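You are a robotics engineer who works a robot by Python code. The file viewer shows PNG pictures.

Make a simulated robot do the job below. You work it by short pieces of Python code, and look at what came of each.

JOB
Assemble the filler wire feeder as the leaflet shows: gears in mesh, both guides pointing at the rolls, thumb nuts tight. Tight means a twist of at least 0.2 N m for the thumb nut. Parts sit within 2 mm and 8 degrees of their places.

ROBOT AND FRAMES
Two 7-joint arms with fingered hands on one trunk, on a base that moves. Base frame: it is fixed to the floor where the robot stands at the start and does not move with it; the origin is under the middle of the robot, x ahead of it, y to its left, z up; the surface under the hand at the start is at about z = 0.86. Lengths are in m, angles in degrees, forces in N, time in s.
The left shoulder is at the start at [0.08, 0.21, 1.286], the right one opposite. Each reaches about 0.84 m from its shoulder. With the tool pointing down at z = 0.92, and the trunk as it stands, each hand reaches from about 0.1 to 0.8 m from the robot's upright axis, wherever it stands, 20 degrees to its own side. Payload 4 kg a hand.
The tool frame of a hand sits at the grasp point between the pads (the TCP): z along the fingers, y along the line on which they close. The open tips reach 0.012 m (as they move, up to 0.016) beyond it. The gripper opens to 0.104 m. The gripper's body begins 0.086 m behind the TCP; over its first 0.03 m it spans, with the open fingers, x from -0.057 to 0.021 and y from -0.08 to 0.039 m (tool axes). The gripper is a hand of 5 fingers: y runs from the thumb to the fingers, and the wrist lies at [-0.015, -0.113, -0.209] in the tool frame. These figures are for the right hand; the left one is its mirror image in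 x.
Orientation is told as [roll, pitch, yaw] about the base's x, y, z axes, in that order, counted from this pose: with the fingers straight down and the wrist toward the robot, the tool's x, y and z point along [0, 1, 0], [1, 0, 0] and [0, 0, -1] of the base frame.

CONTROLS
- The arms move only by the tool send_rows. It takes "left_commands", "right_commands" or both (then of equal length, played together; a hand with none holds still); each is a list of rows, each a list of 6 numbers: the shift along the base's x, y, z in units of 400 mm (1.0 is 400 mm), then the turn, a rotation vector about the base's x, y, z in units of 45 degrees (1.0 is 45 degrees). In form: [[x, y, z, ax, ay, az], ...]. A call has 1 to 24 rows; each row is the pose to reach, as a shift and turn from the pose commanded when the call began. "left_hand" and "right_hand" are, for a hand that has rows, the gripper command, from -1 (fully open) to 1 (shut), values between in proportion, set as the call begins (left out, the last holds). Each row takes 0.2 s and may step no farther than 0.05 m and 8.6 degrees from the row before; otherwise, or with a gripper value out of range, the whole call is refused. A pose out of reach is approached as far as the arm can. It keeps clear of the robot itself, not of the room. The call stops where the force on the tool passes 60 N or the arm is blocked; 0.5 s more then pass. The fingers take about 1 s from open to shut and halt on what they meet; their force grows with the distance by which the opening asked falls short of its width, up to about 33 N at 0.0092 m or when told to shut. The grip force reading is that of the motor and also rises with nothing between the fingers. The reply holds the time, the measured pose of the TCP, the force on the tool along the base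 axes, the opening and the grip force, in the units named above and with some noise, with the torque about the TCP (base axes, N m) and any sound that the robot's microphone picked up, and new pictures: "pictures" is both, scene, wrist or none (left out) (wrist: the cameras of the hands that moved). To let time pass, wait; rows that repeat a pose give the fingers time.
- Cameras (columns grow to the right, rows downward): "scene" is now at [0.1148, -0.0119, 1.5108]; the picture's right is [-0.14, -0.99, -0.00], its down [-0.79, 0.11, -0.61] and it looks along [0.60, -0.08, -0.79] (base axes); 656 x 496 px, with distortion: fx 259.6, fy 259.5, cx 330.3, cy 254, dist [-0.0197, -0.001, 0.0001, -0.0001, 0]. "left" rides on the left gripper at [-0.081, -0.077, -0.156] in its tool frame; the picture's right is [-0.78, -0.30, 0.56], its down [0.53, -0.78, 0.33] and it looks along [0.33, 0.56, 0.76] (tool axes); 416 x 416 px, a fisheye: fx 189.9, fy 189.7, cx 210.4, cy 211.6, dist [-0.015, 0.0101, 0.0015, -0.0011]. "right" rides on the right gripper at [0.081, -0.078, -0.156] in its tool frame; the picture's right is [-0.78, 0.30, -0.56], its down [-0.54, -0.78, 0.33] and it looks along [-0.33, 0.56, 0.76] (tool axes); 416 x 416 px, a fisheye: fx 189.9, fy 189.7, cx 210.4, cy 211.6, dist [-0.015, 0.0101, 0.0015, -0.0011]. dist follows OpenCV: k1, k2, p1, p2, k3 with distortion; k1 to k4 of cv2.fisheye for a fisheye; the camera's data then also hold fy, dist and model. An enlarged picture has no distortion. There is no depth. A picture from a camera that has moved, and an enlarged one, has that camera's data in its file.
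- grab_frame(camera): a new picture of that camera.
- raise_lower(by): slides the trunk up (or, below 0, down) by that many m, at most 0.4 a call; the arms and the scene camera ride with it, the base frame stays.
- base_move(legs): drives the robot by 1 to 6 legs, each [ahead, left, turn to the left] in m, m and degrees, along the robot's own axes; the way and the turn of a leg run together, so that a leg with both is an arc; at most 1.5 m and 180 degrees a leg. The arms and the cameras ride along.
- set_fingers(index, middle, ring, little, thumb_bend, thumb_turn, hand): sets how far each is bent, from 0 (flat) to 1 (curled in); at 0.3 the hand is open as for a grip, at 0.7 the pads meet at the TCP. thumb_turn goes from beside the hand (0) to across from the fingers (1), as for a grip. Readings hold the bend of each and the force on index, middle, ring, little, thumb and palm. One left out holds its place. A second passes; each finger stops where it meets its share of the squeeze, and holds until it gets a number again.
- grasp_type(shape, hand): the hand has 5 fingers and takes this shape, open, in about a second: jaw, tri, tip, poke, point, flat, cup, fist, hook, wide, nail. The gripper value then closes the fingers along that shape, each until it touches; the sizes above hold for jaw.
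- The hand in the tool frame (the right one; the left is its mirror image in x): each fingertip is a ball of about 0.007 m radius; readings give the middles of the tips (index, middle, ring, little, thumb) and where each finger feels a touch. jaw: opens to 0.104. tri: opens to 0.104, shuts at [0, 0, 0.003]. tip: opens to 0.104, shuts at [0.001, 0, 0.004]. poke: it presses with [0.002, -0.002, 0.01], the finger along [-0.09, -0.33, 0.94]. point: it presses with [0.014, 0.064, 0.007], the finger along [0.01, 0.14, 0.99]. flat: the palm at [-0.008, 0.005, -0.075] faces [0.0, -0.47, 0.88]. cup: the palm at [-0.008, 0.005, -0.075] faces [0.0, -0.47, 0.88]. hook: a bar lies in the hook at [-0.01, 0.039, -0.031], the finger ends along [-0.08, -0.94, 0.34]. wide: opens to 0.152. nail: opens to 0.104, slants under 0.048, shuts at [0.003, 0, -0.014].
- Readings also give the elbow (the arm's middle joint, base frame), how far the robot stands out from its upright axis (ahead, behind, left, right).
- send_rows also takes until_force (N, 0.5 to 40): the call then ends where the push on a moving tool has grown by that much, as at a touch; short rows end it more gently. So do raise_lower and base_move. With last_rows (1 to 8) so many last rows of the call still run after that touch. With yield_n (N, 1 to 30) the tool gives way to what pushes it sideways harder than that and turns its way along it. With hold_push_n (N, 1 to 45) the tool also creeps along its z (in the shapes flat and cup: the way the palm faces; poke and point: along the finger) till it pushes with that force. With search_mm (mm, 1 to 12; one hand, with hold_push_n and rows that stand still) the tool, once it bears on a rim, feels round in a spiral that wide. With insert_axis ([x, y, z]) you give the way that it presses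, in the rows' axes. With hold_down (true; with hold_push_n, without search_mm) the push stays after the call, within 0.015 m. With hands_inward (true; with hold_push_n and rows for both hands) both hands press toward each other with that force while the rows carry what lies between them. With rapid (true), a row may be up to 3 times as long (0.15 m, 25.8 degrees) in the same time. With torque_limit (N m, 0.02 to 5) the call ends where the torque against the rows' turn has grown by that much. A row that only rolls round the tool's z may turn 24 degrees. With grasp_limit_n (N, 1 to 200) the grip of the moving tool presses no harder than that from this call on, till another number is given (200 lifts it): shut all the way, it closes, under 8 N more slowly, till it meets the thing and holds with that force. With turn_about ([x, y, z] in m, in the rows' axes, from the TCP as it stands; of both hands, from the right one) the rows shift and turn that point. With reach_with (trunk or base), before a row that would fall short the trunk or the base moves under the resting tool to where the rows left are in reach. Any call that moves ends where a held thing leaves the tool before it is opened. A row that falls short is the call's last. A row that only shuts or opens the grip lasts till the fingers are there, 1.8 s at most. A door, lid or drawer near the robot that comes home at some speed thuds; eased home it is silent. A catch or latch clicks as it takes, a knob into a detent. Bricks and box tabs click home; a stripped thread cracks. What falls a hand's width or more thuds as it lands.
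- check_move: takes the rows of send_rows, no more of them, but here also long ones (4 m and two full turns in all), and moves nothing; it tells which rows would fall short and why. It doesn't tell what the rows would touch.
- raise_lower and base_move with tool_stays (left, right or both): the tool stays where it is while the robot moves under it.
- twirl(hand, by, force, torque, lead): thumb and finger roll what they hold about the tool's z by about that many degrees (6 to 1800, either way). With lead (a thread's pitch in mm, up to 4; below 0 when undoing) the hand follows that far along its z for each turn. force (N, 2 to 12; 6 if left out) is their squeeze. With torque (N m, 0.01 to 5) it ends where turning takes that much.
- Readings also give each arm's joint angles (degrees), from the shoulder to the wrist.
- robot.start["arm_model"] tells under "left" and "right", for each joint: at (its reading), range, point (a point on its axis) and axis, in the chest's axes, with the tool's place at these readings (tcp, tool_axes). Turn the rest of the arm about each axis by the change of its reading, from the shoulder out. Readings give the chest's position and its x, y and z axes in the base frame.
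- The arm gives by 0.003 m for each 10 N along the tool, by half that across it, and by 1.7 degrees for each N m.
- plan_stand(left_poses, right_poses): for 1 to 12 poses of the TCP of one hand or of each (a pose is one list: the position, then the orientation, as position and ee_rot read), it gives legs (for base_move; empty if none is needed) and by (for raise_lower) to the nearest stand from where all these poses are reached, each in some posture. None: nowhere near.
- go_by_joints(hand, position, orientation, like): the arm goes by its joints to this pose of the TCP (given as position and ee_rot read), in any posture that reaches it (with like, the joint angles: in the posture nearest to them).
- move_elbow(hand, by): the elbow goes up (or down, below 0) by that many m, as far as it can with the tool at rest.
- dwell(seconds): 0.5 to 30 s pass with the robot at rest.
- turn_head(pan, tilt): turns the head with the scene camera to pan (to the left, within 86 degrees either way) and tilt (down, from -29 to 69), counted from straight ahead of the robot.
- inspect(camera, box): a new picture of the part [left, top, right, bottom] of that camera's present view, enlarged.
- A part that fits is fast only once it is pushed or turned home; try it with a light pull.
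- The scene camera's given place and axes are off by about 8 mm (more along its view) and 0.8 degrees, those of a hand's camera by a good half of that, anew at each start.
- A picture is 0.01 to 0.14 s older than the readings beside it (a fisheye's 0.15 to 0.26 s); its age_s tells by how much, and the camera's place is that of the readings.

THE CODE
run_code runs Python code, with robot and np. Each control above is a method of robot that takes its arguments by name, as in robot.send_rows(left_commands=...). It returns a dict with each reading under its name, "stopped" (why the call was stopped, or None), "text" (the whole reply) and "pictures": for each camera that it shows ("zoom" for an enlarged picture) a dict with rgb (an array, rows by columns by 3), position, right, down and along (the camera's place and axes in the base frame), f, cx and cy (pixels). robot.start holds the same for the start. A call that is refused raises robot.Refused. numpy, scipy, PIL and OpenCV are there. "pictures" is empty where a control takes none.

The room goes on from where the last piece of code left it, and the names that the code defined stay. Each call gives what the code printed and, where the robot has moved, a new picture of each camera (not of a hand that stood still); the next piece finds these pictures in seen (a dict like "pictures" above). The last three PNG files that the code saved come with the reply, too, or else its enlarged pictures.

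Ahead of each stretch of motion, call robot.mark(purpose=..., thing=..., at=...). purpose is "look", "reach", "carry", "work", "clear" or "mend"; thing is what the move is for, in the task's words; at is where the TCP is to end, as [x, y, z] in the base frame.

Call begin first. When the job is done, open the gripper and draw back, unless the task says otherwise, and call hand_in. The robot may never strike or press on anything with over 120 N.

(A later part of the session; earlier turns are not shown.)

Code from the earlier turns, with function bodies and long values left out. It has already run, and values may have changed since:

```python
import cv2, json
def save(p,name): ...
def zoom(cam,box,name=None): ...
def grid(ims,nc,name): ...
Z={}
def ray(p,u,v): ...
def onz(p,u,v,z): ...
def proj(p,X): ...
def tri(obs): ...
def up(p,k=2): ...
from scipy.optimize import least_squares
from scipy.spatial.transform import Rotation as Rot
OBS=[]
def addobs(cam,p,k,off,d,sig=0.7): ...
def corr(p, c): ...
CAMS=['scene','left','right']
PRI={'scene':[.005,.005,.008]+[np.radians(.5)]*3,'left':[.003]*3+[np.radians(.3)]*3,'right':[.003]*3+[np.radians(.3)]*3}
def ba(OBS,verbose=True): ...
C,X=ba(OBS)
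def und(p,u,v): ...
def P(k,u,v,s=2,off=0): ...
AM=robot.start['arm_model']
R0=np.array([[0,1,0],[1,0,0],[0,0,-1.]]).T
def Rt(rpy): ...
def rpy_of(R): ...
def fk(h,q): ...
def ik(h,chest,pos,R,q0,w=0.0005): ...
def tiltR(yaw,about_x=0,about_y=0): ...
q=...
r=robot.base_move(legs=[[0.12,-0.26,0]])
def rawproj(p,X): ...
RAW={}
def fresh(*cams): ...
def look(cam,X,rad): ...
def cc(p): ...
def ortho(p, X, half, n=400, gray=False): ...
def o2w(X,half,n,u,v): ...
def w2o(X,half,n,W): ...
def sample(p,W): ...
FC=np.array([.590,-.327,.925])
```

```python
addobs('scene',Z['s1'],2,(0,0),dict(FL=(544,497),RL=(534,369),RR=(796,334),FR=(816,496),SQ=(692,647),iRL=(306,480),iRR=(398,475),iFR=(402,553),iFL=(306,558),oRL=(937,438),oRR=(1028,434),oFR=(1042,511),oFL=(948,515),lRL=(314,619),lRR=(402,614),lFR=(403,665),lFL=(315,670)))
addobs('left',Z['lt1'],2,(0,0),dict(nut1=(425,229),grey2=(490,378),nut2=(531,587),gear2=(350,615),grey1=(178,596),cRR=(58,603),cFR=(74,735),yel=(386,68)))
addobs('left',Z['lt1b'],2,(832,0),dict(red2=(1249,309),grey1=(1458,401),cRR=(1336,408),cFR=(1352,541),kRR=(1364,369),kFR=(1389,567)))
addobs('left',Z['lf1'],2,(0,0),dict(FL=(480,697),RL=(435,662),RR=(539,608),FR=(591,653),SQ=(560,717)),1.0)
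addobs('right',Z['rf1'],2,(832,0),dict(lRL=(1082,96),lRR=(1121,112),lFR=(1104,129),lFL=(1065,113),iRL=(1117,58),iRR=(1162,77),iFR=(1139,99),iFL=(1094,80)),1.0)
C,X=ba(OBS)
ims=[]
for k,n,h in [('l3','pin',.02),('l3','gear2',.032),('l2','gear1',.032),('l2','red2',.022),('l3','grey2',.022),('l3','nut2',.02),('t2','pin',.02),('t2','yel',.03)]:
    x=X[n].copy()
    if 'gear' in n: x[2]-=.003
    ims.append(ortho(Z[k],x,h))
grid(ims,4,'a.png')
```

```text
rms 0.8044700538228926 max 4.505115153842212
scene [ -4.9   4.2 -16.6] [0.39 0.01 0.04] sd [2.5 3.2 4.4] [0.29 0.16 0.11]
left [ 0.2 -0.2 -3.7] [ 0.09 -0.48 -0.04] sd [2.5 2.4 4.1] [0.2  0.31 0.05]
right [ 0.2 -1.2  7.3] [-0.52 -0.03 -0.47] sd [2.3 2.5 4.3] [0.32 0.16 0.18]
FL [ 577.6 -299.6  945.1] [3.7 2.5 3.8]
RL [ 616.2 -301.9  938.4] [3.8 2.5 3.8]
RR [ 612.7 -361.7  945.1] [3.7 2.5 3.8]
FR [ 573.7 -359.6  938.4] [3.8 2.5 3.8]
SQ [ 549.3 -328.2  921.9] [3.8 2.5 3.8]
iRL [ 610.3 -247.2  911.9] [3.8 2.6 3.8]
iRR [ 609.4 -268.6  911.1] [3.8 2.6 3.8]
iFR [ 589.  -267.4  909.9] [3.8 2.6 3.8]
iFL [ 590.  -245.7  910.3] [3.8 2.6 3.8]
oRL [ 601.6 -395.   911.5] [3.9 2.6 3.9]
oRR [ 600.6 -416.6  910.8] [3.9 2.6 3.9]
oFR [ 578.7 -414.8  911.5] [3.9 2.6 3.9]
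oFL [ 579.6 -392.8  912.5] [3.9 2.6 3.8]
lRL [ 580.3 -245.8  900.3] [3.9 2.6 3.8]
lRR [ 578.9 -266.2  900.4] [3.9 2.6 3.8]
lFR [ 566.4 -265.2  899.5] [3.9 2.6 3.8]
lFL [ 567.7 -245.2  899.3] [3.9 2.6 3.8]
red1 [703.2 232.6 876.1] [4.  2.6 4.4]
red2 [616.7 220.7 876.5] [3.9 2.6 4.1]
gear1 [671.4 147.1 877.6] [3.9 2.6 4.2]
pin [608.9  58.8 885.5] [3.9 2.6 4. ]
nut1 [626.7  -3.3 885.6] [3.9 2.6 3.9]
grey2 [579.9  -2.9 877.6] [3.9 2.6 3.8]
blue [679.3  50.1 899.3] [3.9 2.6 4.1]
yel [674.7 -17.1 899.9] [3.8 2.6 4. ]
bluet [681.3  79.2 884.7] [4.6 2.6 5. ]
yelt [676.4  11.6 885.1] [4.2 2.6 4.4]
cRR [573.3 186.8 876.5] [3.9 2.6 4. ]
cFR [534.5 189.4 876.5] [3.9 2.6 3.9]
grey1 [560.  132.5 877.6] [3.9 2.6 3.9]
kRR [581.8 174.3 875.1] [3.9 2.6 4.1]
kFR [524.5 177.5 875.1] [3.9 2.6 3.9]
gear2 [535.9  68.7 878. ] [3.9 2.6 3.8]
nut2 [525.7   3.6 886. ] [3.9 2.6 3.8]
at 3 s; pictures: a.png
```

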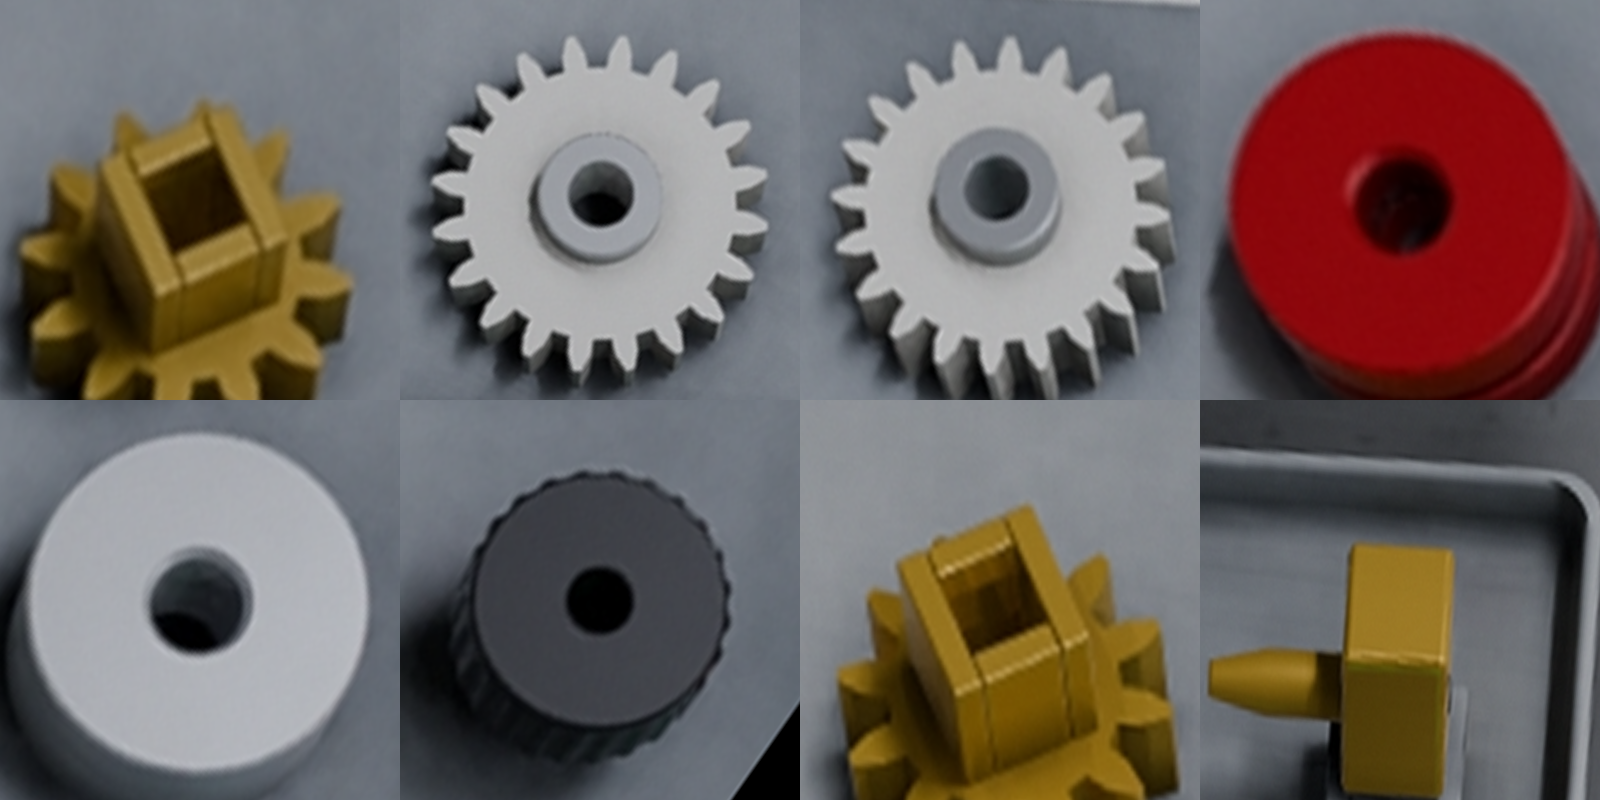

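```python
LAST={}
def upd(r):
    global LAST
    LAST=r
    return r
def pose(h='left',r=None):
    r=r or LAST
    return np.array(r[h+'_position'],float),Rt(r[h+'_ee_rot'])
def brief(r,h='left'):
    print('t',r['time'],'stop',r['stopped'],'pos',r[h+'_position'],'rot',r[h+'_ee_rot'],'F',r[h+'_contact_force'],'T',r[h+'_wrist_torque'],'w',r[h+'_grip_width'],'gf',r[h+'_grip_force'],'ff',r[h+'_finger forces'],'q',r[h+'_joint angles'],'chest z',r['chest position'][2])
    known=('time','left_','right_','trunk travel','robot x','stands out','chest','head pan')
    for l in r['text'].split('\n'):
        if not l.startswith(known) or 'touch' in l or 'mean' in l: print('   |',l)
def mkpath(p0,Rc,wps,vmax=0.045,wmax=8.0,n=None,blend=0.03,ease=True):
    # wps: list of (pos,R); returns a list of (pos,R), corners rounded, eased at both ends
    P_=[np.array(p0,float)]+[np.array(w[0],float) for w in wps];Rs=[Rc]+[w[1] for w in wps]
    rv=[np.zeros(3)]
    for a,b in zip(Rs[:-1],Rs[1:]): rv.append(Rot.from_matrix(b@a.T).as_rotvec())
    seg=[max(np.linalg.norm(P_[i+1]-P_[i])/vmax,np.degrees(np.linalg.norm(rv[i+1]))/wmax,1e-6) for i in range(len(wps))]
    T=np.r_[0,np.cumsum(seg)]
    def at(t):
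        i=min(np.searchsorted(T,t,'right')-1,len(wps)-1);i=max(i,0);s=np.clip((t-T[i])/seg[i],0,1)
        return P_[i]+s*(P_[i+1]-P_[i]),Rot.from_rotvec(s*rv[i+1]).as_matrix()@Rs[i]
    N=n or max(2,int(np.ceil(T[-1]+(1.5 if ease else 0))))
    w=np.ones(N)
    if ease and N>=3: w[0]=.5;w[-1]=.35;w[-2]=min(w[-2],.8)
    while n is None and T[-1]/w.sum()>1.0:
        w=np.insert(w,1,1.)
    ts=np.cumsum(w)/w.sum()*T[-1]
    out=[]
    for k,t in enumerate(ts):
        p,R=at(t)
        h=min(0.7,t,T[-1]-t)
        if blend and h>0: p=np.mean([at(t+d)[0] for d in np.linspace(-h,h,5)],0)
        out.append((p,R))
    return out
def torows(p0,Rc,path):
    return [[float(x) for x in np.r_[(p-p0)/.4,np.degrees(Rot.from_matrix(R@Rc.T).as_rotvec())/45]] for p,R in path]
robot.mark(purpose='reach',thing='pinion',at=[0.609,0.059,0.93])
r=upd(robot.grasp_type(shape='tip',hand='left'));brief(r);print(r['left_fingertips'],r['left_bend'])
pl,Rl=pose('left');pr,Rr_=pose('right')
pathL=mkpath(pl,Rl,[([0.60,0.04,1.0],Rt([0,0,18])),([0.609,0.059,0.935],Rt([0,0,24]))],n=11)
pathR=mkpath(pr,Rr_,[([0.62,-0.66,1.06],Rt([0,0,55])),([0.60,-0.68,1.0],Rt([0,0,75]))],n=11)
rowsL=torows(pl,Rl,pathL);rowsR=torows(pr,Rr_,pathR)
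print(robot.check_move(left_commands=rowsL,right_commands=rowsR)['text'])
print(np.abs(np.diff(np.array(rowsR),axis=0)).max(0)*[400,400,400,45,45,45])
```

```text
t 3.5 stop None pos [0.5926, -0.0961, 1.0977] rot [0.0, 0.1, 0.0] F [-0.2, 0.4, 0.6] T [-0.01, 0.01, 0.02] w 0.1016 gf 0.1 ff [0.0, 0.1, 0.0, 0.0, 0.0, 0.0] q [-13.8, 36.5, 8.6, 116.8, -9.1, -115.5, -1.5] chest z 1.2864
[[0.0003, 0.0556, 0.0029], [0.0091, -0.0025, -0.0439], [0.0247, -0.008, -0.051], [0.0358, -0.009, -0.056], [0.0001, -0.0589, 0.0017]] [0.31, 0.9, 0.92, 0.92, 0.3, 0.97]
every row is in reach
left fingertips at the last pose, as now bent (base frame): [[0.659, 0.082, 0.932], [0.602, 0.066, 0.978], [0.591, 0.079, 0.986], [0.585, 0.088, 0.991], [0.554, 0.035, 0.933]]
right fingertips at the last pose, as now bent (base frame): [[0.607, -0.622, 0.997], [0.624, -0.625, 0.996], [0.64, -0.63, 1.0], [0.654, -0.635, 1.019], [0.583, -0.736, 0.998]]
[ 7.88888853 21.05117388 23.11003858  0.00932794  0.01982341  7.76168004]
at 3 s; pictures: scene
```

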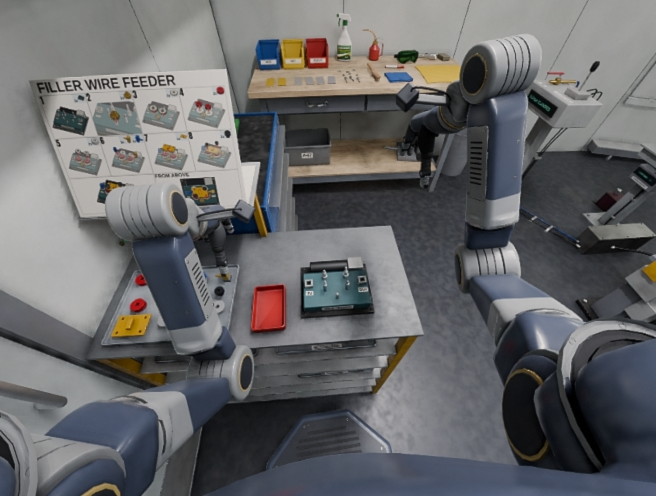

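```python
def G(w): return float(np.clip(1-w/0.052,-1,1))
r=upd(robot.send_rows(left_commands=rowsL,right_commands=rowsR,left_hand=G(.030)));brief(r);brief(r,'right');print(r['left_fingertips'])
CMD=pathL[-1]
fresh('scene','left','right')
for i in range(3):
    q=robot.grab_frame(camera='left');print(q['pictures']['left']['position'],q['pictures']['left']['along'],q['taken'])
Z['p1']=look('left',X['pin'],.03);Z['p1b']=look('left',(X['grey2']+X['nut1'])/2,.045);Z['p1c']=look('left',(X['gear2']+X['nut2'])/2,.06);Z['p1d']=look('left',CMD[0],.03)
Z['rf2']=look('right',FC,.06)
grid([up(Z[k]) for k in ('p1','p1d')],2,'a.png');grid([up(Z[k]) for k in ('p1b','p1c')],2,'b.png');save(up(Z['rf2'],3),'c.png')
```

```text
t 6.7 stop None pos [0.6079, 0.0583, 0.9357] rot [0.0, 0.1, 23.7] F [0.0, -0.1, 0.7] T [0.0, -0.02, -0.03] w 0.029 gf 0.1 ff [0.0, 0.0, 0.1, 0.2, 0.0, 0.1] q [-2.5, 14.1, 19.7, 103.9, -8.1, -80.2, 4.3] chest z 1.2872
   | left joints allow a turn about the tool's z of: [210.0, -180.0]
   | right joints allow a turn about the tool's z of: [290.0, -90.0]
t 6.7 stop None pos [0.5975, -0.6783, 1.0012] rot [0.1, -0.2, 74.8] F [0.4, 0.3, -0.2] T [-0.03, 0.0, -0.01] w 0.1034 gf 0.0 ff [0.0, 0.1, 0.0, 0.0, 0.0, 0.0] q [56.9, 57.2, -36.3, 57.6, 70.2, -109.2, -88.1] chest z 1.2872
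   | left joints allow a turn about the tool's z of: [210.0, -180.0]
   | right joints allow a turn about the tool's z of: [290.0, -90.0]
[[-0.0005, 0.0218, 0.0036], [0.0089, -0.0027, -0.0468], [0.024, -0.0067, -0.0545], [0.0354, -0.008, -0.0616], [-0.0002, -0.0226, 0.0034]]
[ 0.5707 -0.0471  1.0908] [ 0.3742  0.5297 -0.7612] 
[ 0.5707 -0.0471  1.0908] [ 0.3742  0.5297 -0.7612] 
[ 0.5707 -0.0471  1.0908] [ 0.3742  0.5297 -0.7612]
at 7 s; pictures: scene, right, left, a.png, b.png, c.png
```

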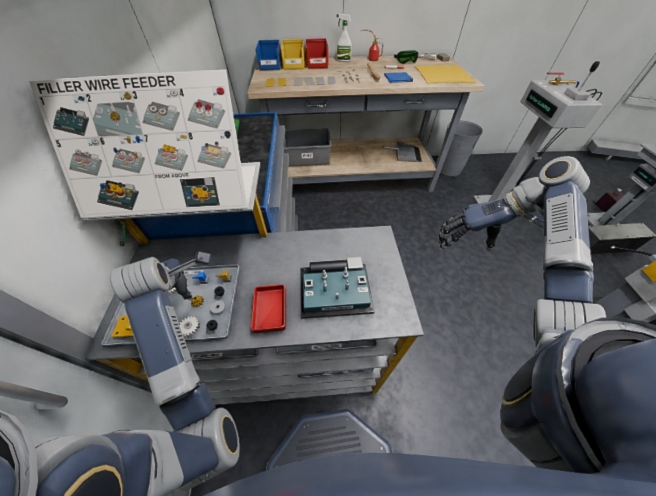

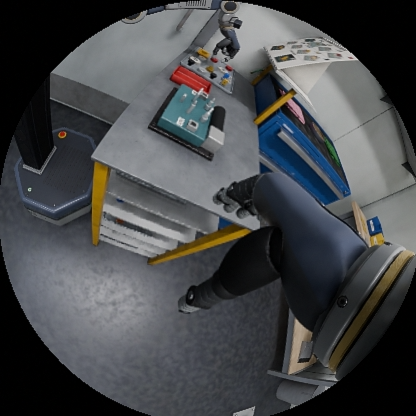

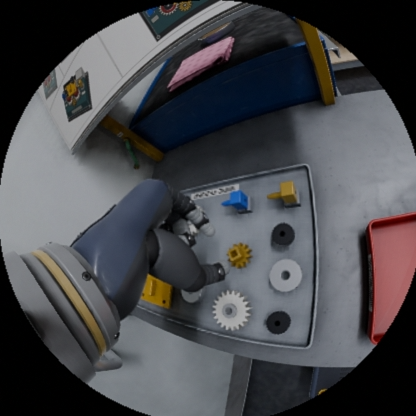

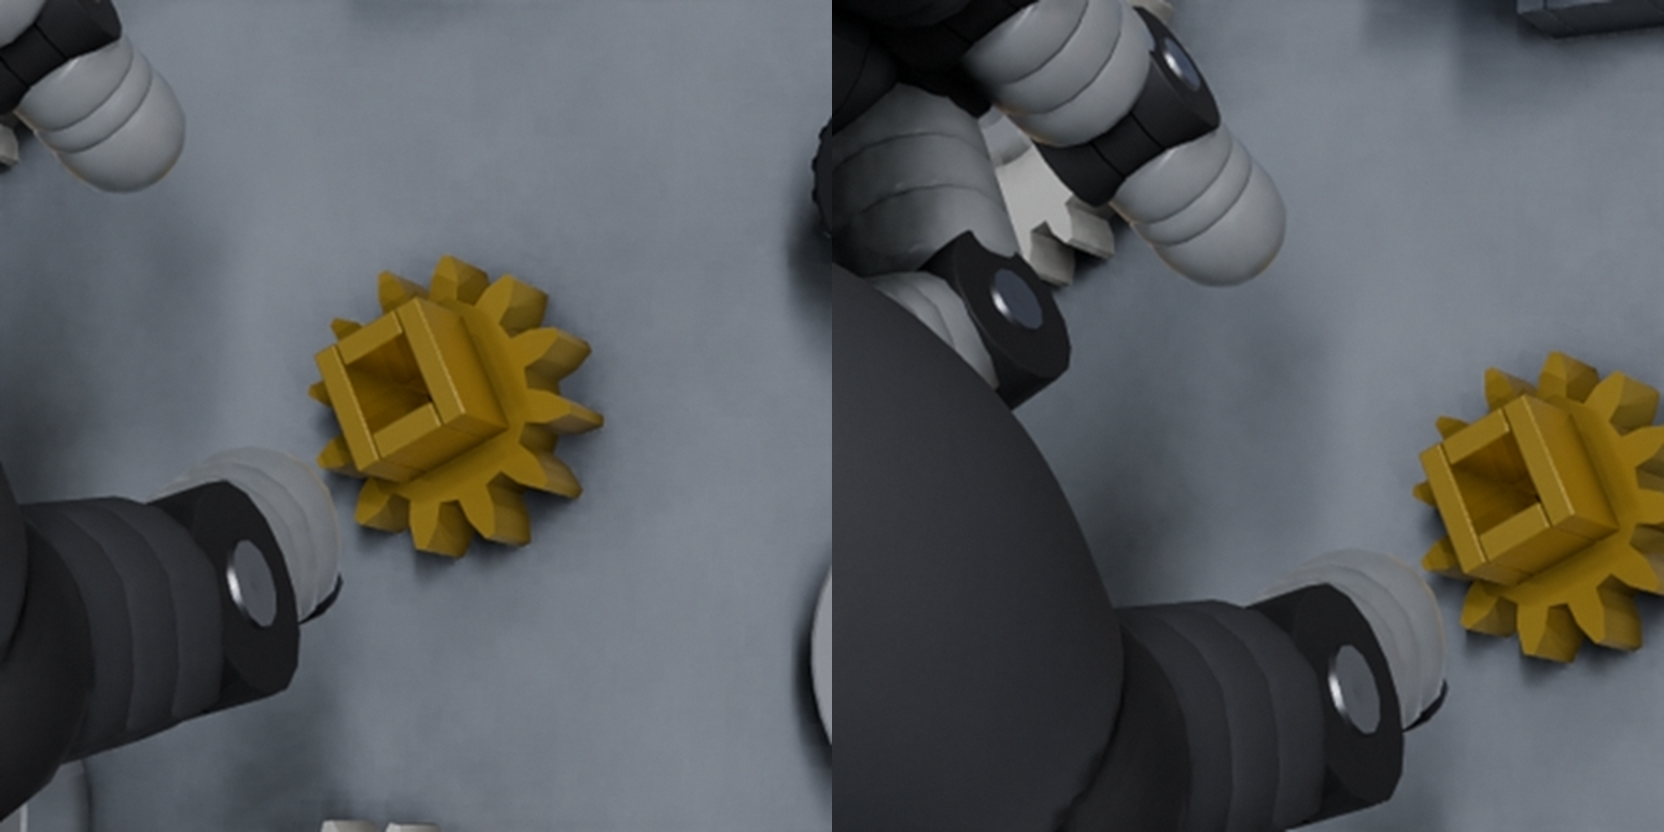

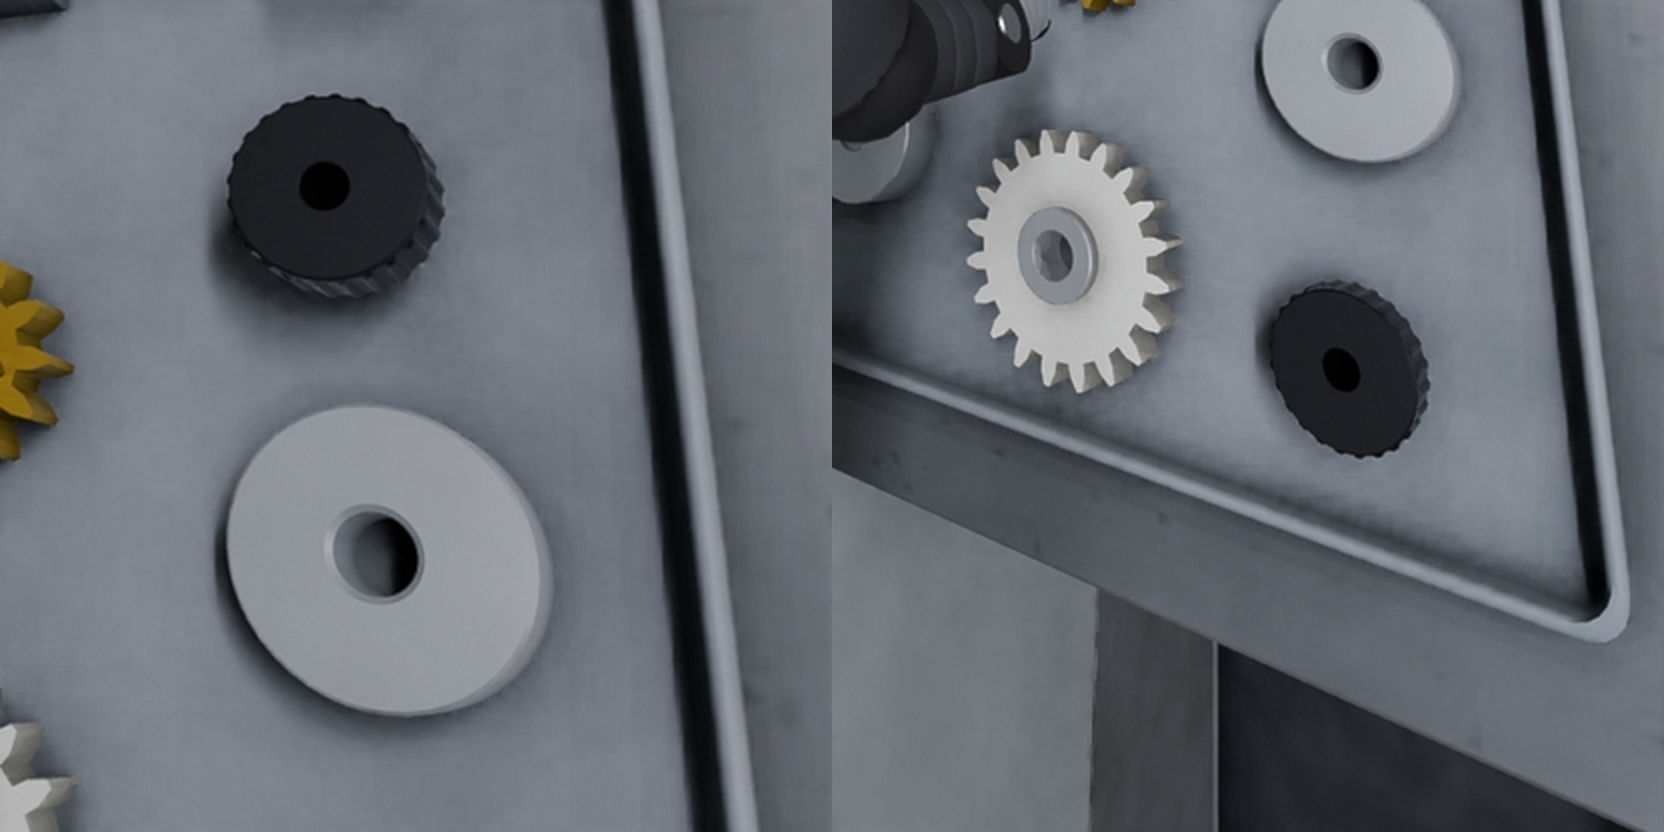

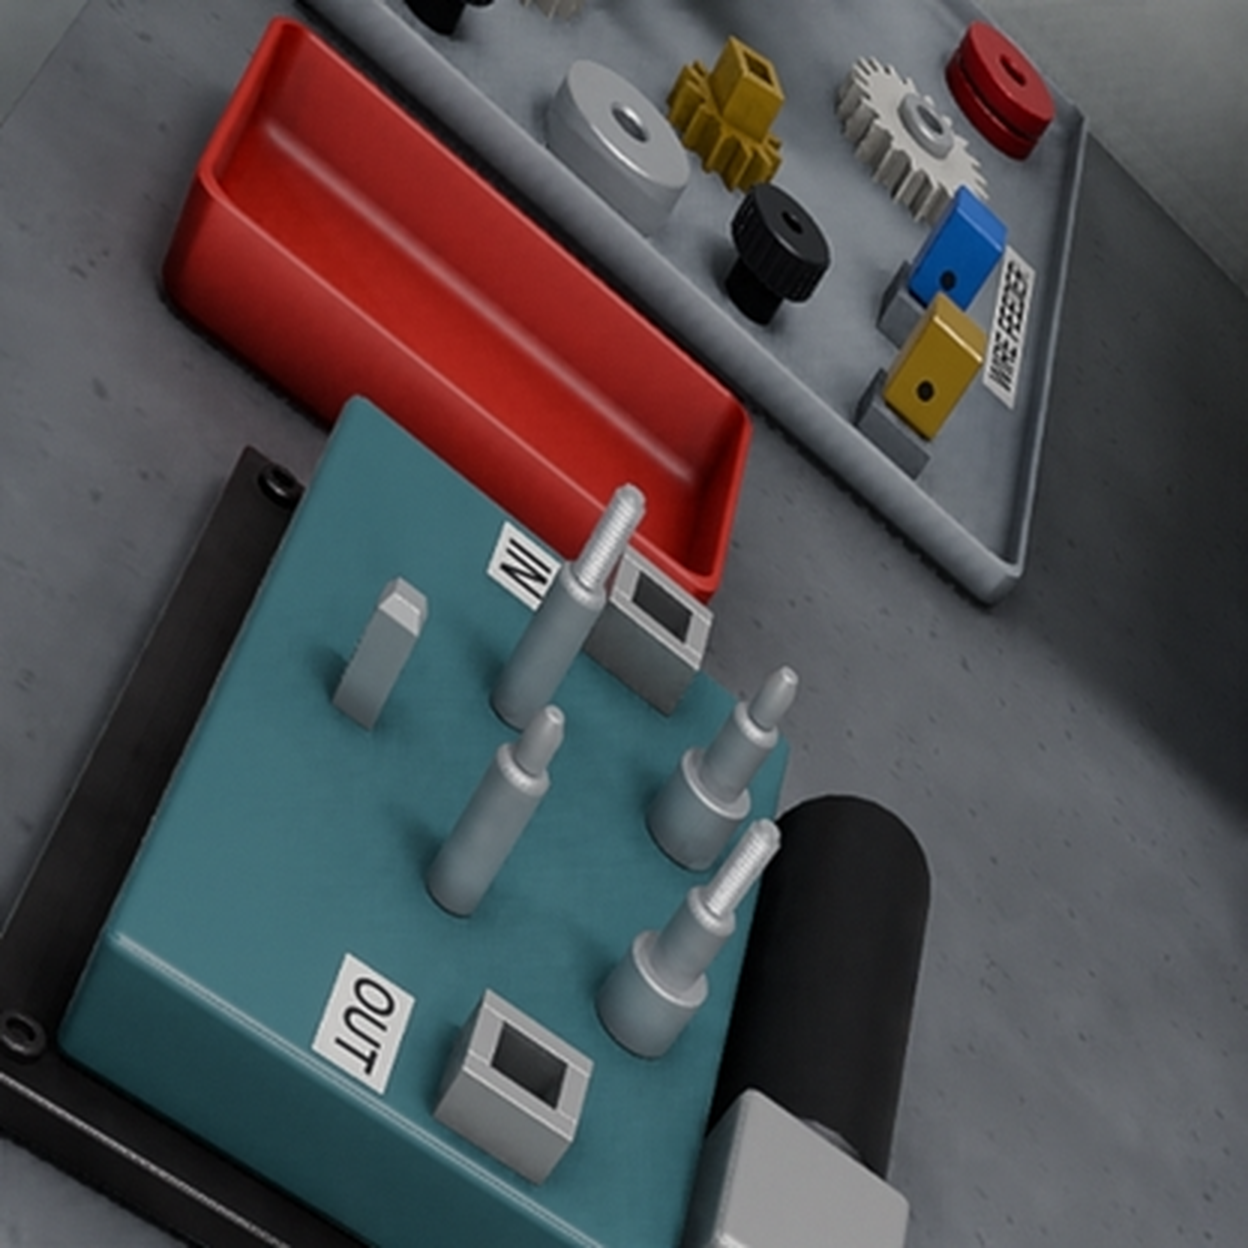

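```python
addobs('left',Z['p1'],2,(0,0),dict(pin=(390,389)))
addobs('left',Z['p1b'],2,(0,0),dict(nut1=(324,186),grey2=(374,553)))
addobs('left',Z['p1c'],2,(832,0),dict(gear2=(1052,255),nut2=(1341,369),grey2=(1352,63)))
addobs('right',Z['rf2'],3,(0,0),dict(FL=(630,491),RL=(788,672),RR=(767,826),FR=(553,711),SQ=(407,590),oRL=(591,1063),oRR=(572,1140),oFR=(461,1066),oFL=(485,991),iRL=(713,612),iRR=(698,671),lFL=(505,521),lFR=(487,570),grey2=(629,121),nut1=(791,220),pin=(759,66),gear1=(929,122),red1=(1013,67)))
for k,o in zip(('p1','p1b','p1c','p1d'),'llll'): pass
def vkey(cam,p): return (cam,)+tuple(np.round(p['position'],4))
def orthn(p):
    R=np.stack([p['right'],p['down'],p['along']],1);U,_,Vt=np.linalg.svd(R);return U@Vt
def ba(OBS,vs=(0.0002,0.03),ss=(0.001,0.1),verbose=True,extra=None,show=None):
    cnt={}
    for o in OBS: cnt.setdefault(o[2],set()).add(vkey(o[0],o[1]))
    names=[n for n in cnt if len(cnt[n])>1];O=[o for o in OBS if o[2] in names]
    views=list(dict.fromkeys(vkey(o[0],o[1]) for o in O));nv=len(views)
    X0=np.array([X[n] if n in X else tri([(o[1],o[3],o[4]) for o in O if o[2]==n])[0] for n in names])
    ci=np.array([CAMS.index(o[0]) for o in O]);vi=np.array([views.index(vkey(o[0],o[1])) for o in O]);ni=np.array([names.index(o[2]) for o in O])
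    Pp=np.array([o[1]['position'] for o in O]);Rr=np.array([orthn(o[1]) for o in O]);K=np.array([[o[1]['f'],o[1]['cx'],o[1]['cy']] for o in O]);uv=np.array([o[3:5] for o in O]);sg=np.array([o[5] for o in O])
    first=np.array([any(np.allclose(o[1]['position'],robot.start['pictures'][c]['position'],atol=2e-4) for c in CAMS) for o in O])
    pri=np.r_[np.concatenate([PRI[c] for c in CAMS]),[ss[0],ss[0],ss[0]*.3,np.radians(.02),np.radians(.02),np.radians(ss[1])],np.tile([vs[0]]*3+[np.radians(vs[1])]*3,nv)];m=len(pri)
    def f(x):
        c=x[:18].reshape(3,6)[ci]+x[24:m].reshape(nv,6)[vi];W=x[m:].reshape(-1,3)[ni]
        W=W+first[:,None]*(x[18:21]+np.cross(x[21:24],W))
        Y=np.einsum('nji,nj->ni',Rr,W-Pp)-c[:,:3];Y=Rot.from_rotvec(-c[:,3:]).apply(Y)
        e=(K[:,1:]+K[:,:1]*Y[:,:2]/Y[:,2:]-uv)/sg[:,None]
        e=np.sign(e)*np.sqrt(8*(np.sqrt(1+e**2/4)-1))
        ex=extra(dict(zip(names,x[m:].reshape(-1,3))),x) if extra else []
        return np.r_[e.ravel(),x[:m]/pri,ex]
    x0=np.r_[np.concatenate([C[c] for c in CAMS]),np.zeros(m-18),X0.ravel()]
    s=least_squares(f,x0,x_scale=0.001,method='lm');x=s.x
    Cn={c:x[6*i:6*i+6] for i,c in enumerate(CAMS)};Xn=dict(zip(names,x[m:].reshape(-1,3)))
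    sd=np.sqrt(np.diag(np.linalg.inv(s.jac.T@s.jac)));e=s.fun[:2*len(O)].reshape(-1,2)
    global VC;VC=dict(zip(views,x[24:m].reshape(nv,6)))
    if verbose:
        print('rms',np.sqrt(np.mean(e**2)).round(2),'cost',round(2*s.cost,1),'dof',len(s.fun)-len(x),'bad',[(o[0],o[2],ee.round(1).tolist()) for o,ee in zip(O,e) if abs(ee).max()>2.2])
        for i,c in enumerate(CAMS): print(c,(Cn[c][:3]*1e3).round(1),np.degrees(Cn[c][3:]).round(2),'sd',(sd[6*i:6*i+3]*1e3).round(1),np.degrees(sd[6*i+3:6*i+6]).round(2))
        print('stand',(x[18:21]*1e3).round(1),np.degrees(x[21:24]).round(3),'view rms',(np.sqrt(np.mean(x[24:m].reshape(nv,6)**2,0))*[1e3,1e3,1e3,57.3,57.3,57.3]).round(3))
        for i,n in enumerate(names):
            if show is None or n in show: print(n,(Xn[n]*1e3).round(1),(sd[m+3*i:m+3+3*i]*1e3).round(1))
    return Cn,Xn
sh=['FL','RL','RR','FR','SQ','pin','nut1','nut2','grey2','gear2','red1']
_=ba(OBS,vs=(0.00005,0.005),ss=(0.0001,0.01),show=[])
_=ba(OBS,vs=(0.00005,0.005),ss=(0.005,0.5),show=sh)
C,X=ba(OBS,vs=(0.0004,0.06),ss=(0.005,0.5),show=sh)
```

```text
rms 0.74 cost 186.1 dof 192 bad [('right', 'blue', [-0.1, 2.3]), ('right', 'yel', [-0.1, 2.5]), ('left', 'kRR', [-2.5, -0.5]), ('right', 'iRL', [3.4, -1.5]), ('right', 'iRR', [-0.7, -2.7]), ('right', 'iFR', [-3.3, -1.9])]
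scene [ -1.3   5.9 -18. ] [ 0.57 -0.1   0.11] sd [1.  1.9 1.7] [0.13 0.08 0.04]
left [ 1.5 -1.4 -6.1] [ 0.14 -0.59 -0.03] sd [1.3 0.9 1.6] [0.07 0.08 0.05]
right [2.2 3.1 6.3] [-0.15  0.05 -0.28] sd [1.3 0.9 1.6] [0.07 0.07 0.05]
stand [ 0. -0.  0.] [0.009 0.005 0.001] view rms [0.013 0.009 0.005 0.001 0.001 0.001]
rms 0.73 cost 181.8 dof 192 bad [('right', 'blue', [-0.1, 2.4]), ('right', 'yel', [-0.1, 2.6]), ('left', 'kRR', [-2.5, -0.5]), ('right', 'lFR', [-2.2, -1.9]), ('right', 'iRL', [3.4, -1.4]), ('right', 'iRR', [-0.9, -2.7]), ('right', 'iFR', [-3.4, -1.9])]
scene [ -2.7   6.5 -18.7] [ 0.55 -0.01  0.01] sd [1.4 2.2 1.8] [0.15 0.11 0.1 ]
left [ 0.8 -0.6 -5.6] [ 0.1  -0.44 -0.04] sd [1.4 1.3 1.7] [0.1  0.11 0.12]
right [1.7 2.4 5.9] [-0.22  0.08 -0.4 ] sd [1.3 1.1 1.7] [0.09 0.07 0.1 ]
stand [ 0.2 -1.2  0.2] [-0.001  0.003  0.059] view rms [0.012 0.009 0.005 0.001 0.001 0.001]
FL [ 576.1 -301.2  945.8] [0.7 0.6 2.1]
RL [ 615.  -303.7  939. ] [0.7 0.6 2.1]
RR [ 611.3 -363.5  946. ] [0.7 0.5 2.1]
FR [ 572.3 -361.4  939. ] [0.7 0.5 2.1]
SQ [ 547.7 -329.8  922.9] [0.7 0.6 2.1]
red1 [701.7 231.3 877.8] [1.2 1.3 2.5]
pin [607.8  57.8 885.9] [1.  1.  2.3]
nut1 [625.9  -4.6 885.8] [0.9 0.9 2.3]
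grey2 [579.1  -4.  877.6] [1.  0.9 2.3]
gear2 [535.1  67.8 877.8] [1.1 1.  2.3]
nut2 [524.8   2.4 885.7] [1.  0.9 2.2]
rms 0.66 cost 154.9 dof 192 bad [('right', 'blue', [-0.1, 2.2]), ('right', 'yel', [0.1, 2.5]), ('left', 'kRR', [-2.6, -0.5]), ('right', 'iRL', [3.5, -0.2]), ('right', 'iFR', [-3.2, -0.8])]
scene [ -3.    5.  -18.7] [ 0.41 -0.04  0.12] sd [1.9 2.4 2. ] [0.17 0.14 0.13]
left [ 0.4 -1.1 -4.8] [ 0.07 -0.4   0.16] sd [1.6 1.5 1.8] [0.14 0.14 0.14]
right [1.2 1.6 6.5] [-0.29  0.02 -0.24] sd [1.5 1.3 1.8] [0.12 0.1  0.13]
stand [ 0.4 -0.8  0. ] [0.    0.002 0.01 ] view rms [0.152 0.142 0.08  0.022 0.029 0.023]
FL [ 576.1 -300.6  945.3] [1.  1.  2.2]
RL [ 615.  -303.1  938.4] [1.  1.  2.2]
RR [ 611.2 -362.8  945.4] [0.9 0.9 2.2]
FR [ 572.2 -360.7  938.4] [0.9 1.  2.2]
SQ [ 547.6 -329.   922.4] [1.  1.  2.2]
red1 [703.  232.6 876.7] [1.8 2.  2.6]
pin [608.6  58.7 885.1] [1.4 1.5 2.4]
nut1 [626.5  -3.8 885. ] [1.3 1.4 2.4]
grey2 [579.6  -3.2 876.9] [1.3 1.4 2.4]
gear2 [535.7  68.8 877.2] [1.4 1.5 2.4]
nut2 [525.3   3.4 885.1] [1.4 1.4 2.3]
at 7 s; pictures: none, as the robot has not moved
```

```python
OBS=[o for o in OBS if not(o[1] is Z['rf1']) and not (o[1] is Z['r3'] and o[2] in('blue','yel')) and o[2] not in('kRR','kFR')]
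C,X=ba(OBS,vs=(0.0001,0.015),ss=(0.001,0.1),show=sh)
# nominal mount from readings
MS=[]
def addmount(r,p):
    t,R=pose('left',r);MS.append((R.T@(p['position']-t),R.T@orthn(p)))
addmount(robot.start,robot.start['pictures']['left']);addmount(LAST,RAW['left'])
for m in MS: print(m[0].round(4),m[1].T.round(3).ravel())
def mount():
    return np.mean([m[0] for m in MS],0),Rot.from_matrix([m[1] for m in MS]).mean().as_matrix()
def toolpose(p):
    t,R=mount();Rt_=orthn(p)@R.T;return p['position']-Rt_@t,Rt_
def draw(p,curves,k=2,base=None):
    im=np.ascontiguousarray(up(p,k)) if base is None else base
    for W,col in curves:
        uv=(proj(cc(p),W)+.5)*k-.5
        cv2.polylines(im,[np.round(uv*16).astype(np.int32)],False,col,1,cv2.LINE_AA,4)
    return im
TH=np.linspace(0,2*np.pi,73)
def circ(c,r,R=np.eye(3)): return np.asarray(c)+r*np.stack([np.cos(TH),np.sin(TH),0*TH],1)@R.T
def ball(p,c,r):
    d=c-cc(p)['position'];d/=np.linalg.norm(d);a=np.cross(d,[0,1,0.3]);a/=np.linalg.norm(a);return circ(c,r,np.stack([a,np.cross(d,a),d],1))
def sq(c,a,b,yaw,R=np.eye(3)):
    W=np.array([[1,1,0],[1,-1,0],[-1,-1,0],[-1,1,0],[1,1,0]])*[a/2,b/2,0];return np.asarray(c)+W@Rot.from_euler('z',yaw,degrees=True).as_matrix().T@R.T
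p=Z['p1d'];t,R=toolpose(p);ft=np.array(LAST['left_fingertips'])
a=draw(p,[(ball(p,t+R@ft[0],.007),(255,0,0)),(ball(p,t+R@ft[4],.008),(255,0,0)),(sq(X['pin'],.0145,.0145,24),(0,255,0))])
grid([a,ortho(Z['p1'],X['pin'],.012,832)],2,'a.png');print(t,rpy_of(R))
```

```text
rms 0.51 cost 93.1 dof 166 bad []
scene [ -2.3   4.8 -18.3] [ 0.42 -0.03  0.07] sd [1.5 2.2 1.8] [0.15 0.1  0.09]
left [ 0.7 -1.1 -5.4] [ 0.06 -0.4   0.04] sd [1.4 1.2 1.7] [0.09 0.11 0.1 ]
right [1.8 3.5 6.4] [-0.15  0.05 -0.34] sd [1.4 1.1 1.7] [0.09 0.07 0.09]
stand [-0.2 -1.1 -0. ] [0.005 0.003 0.04 ] view rms [0.03  0.006 0.006 0.002 0.006 0.001]
FL [ 576.6 -301.3  945.5] [0.7 0.6 2.1]
RL [ 615.4 -303.8  938.6] [0.7 0.6 2.1]
RR [ 611.8 -363.5  945.5] [0.7 0.5 2.1]
FR [ 572.8 -361.5  938.6] [0.7 0.6 2.1]
SQ [ 548.1 -329.8  922.6] [0.7 0.6 2.1]
red1 [701.8 231.1 878.2] [1.2 1.3 2.5]
pin [608.2  57.7 886. ] [1.  1.  2.3]
nut1 [626.2  -4.6 885.8] [0.9 0.9 2.3]
grey2 [579.4  -4.  877.7] [0.9 0.8 2.3]
gear2 [535.5  67.8 878. ] [1.  1.  2.2]
nut2 [525.2   2.4 885.9] [1.  0.9 2.2]
[-0.0812 -0.076  -0.1556] [-0.776 -0.297  0.557  0.535 -0.777  0.332  0.334  0.555  0.762]
[-0.0816 -0.0767 -0.155 ] [-0.775 -0.296  0.558  0.535 -0.776  0.333  0.335  0.557  0.76 ]
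[0.60778044 0.05812303 0.93552407] [ 0.02563185  0.03405533 23.69680922]
at 7 s; pictures: a.png
```

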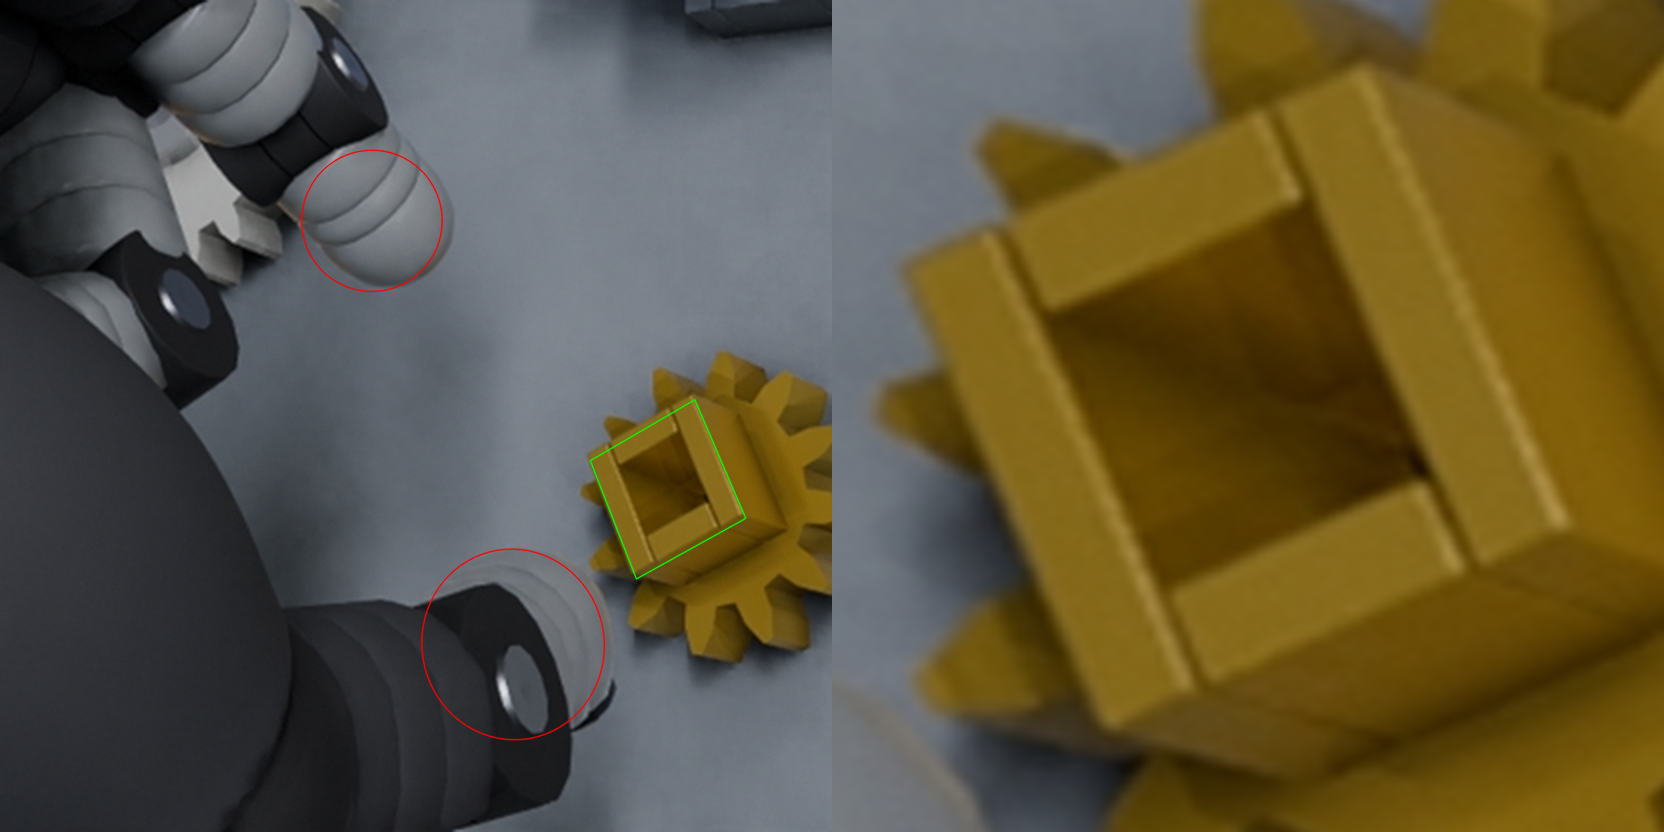

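```python
for c in ('scene','right'):
    p=look(c,t+[0,0,-.015],.02);Z['ft'+c]=p
ims=[]
for c,k in (('scene',4),('right',5)):
    p=Z['ft'+c];im=draw(p,[(ball(p,t+R@ft[0],.007),(255,0,0)),(ball(p,t+R@ft[4],.008),(255,0,0)),(sq(X['pin'],.0145,.0145,23.3),(0,255,0))],k)
    u,v=((proj(cc(p),t+[0,0,-.015])+.5)*k).astype(int);u0=max(u-400,0);v0=max(v-400,0);print(c,u0,v0);ims.append(im[v0:v0+800,u0:u0+800])
grid(ims,2,'a.png')
```

```text
scene 929 596
right 607 886
at 7 s; pictures: a.png
```

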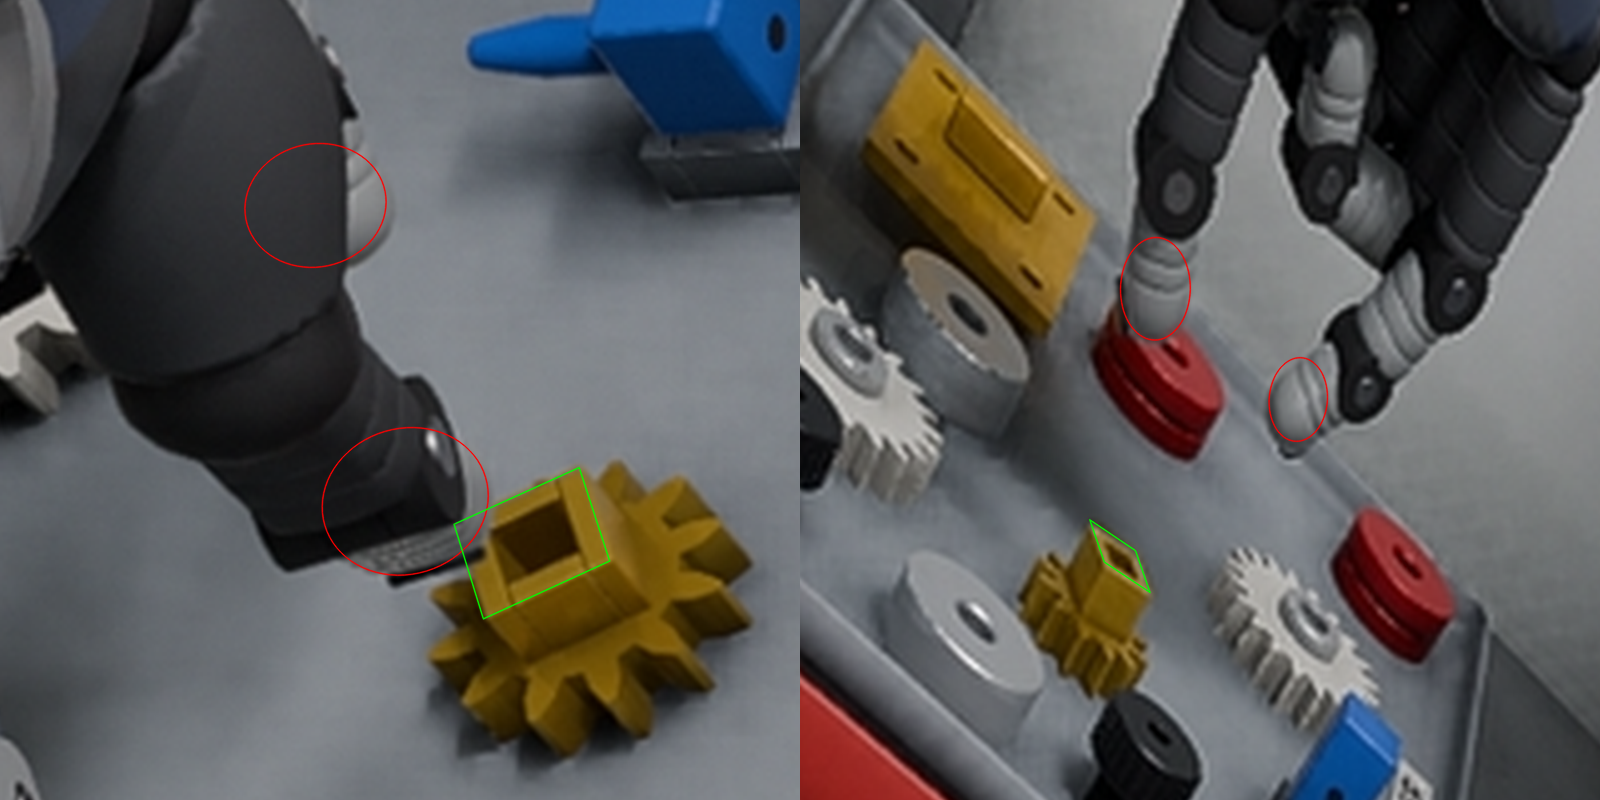

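```python
def addW(p,name,W,sig=0.7):
    u,v=proj(cc(p),W);OBS.append((p['cam'],p,name,u,v,sig))
OBS=[o for o in OBS if not(o[1] is Z['p1'])]
addW(Z['p1'],'pin',o2w(X['pin'],.012,832,405,397))
addobs('left',Z['p1d'],2,(832,0),dict(ib0=(1219,219)),1.5)
addobs('scene',Z['ftscene'],4,(-929,-596),dict(ib0=(323,205),pin=(534,543)),1.0)
addobs('right',Z['ftright'],5,(800-607,-886),dict(ib0=(1297,401)),0.7)
TIES={'ib0':(t+R@ft[0],.0004)}
def extra(Xd,x):
    return np.concatenate([(Xd[n]-w)/s for n,(w,s) in TIES.items()])
C,X=ba(OBS,vs=(0.0001,0.015),ss=(0.001,0.1),show=sh+['ib0'],extra=extra);print(TIES)
p=Z['p1'];grid([ortho(p,X['pin'],.012,500),ortho(p,X['pin']-[0,0,.012],.02,500),ortho(p,X['pin']-[0,0,.014],.02,500)],3,'a.png')
```

```text
rms 0.52 cost 96.8 dof 174 bad []
scene [ -2.7   4.4 -19.4] [ 0.41 -0.04  0.08] sd [1.3 1.8 0.9] [0.14 0.09 0.07]
left [-0.4 -1.2 -5.7] [ 0.03 -0.36  0.04] sd [0.6 0.5 0.8] [0.07 0.08 0.08]
right [2.1 2.9 5.8] [-0.18  0.03 -0.33] sd [0.9 0.9 0.9] [0.08 0.07 0.07]
stand [-0.  -1.2 -0.1] [0.006 0.007 0.029] view rms [0.029 0.007 0.007 0.002 0.006 0.001]
FL [ 576.5 -300.8  946. ] [0.4 0.5 0.9]
RL [ 615.4 -303.3  939.1] [0.4 0.4 0.9]
RR [ 611.7 -363.1  946. ] [0.4 0.4 1. ]
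FR [ 572.7 -361.   939. ] [0.4 0.4 1. ]
SQ [ 548.  -329.3  923. ] [0.4 0.5 0.9]
red1 [702.  232.2 878.3] [0.7 0.8 0.9]
pin [608.6  58.8 886.2] [0.5 0.6 0.8]
nut1 [626.2  -3.9 886.2] [0.5 0.5 0.8]
grey2 [579.2  -3.3 878.1] [0.4 0.5 0.8]
gear2 [535.3  68.6 878.4] [0.5 0.6 0.8]
nut2 [525.    3.2 886.4] [0.5 0.6 0.8]
ib0 [628.   66.3 931.9] [0.4 0.4 0.4]
{'ib0': (array([0.62794071, 0.06642716, 0.93191089]), 0.0004)}
at 7 s; pictures: a.png
```

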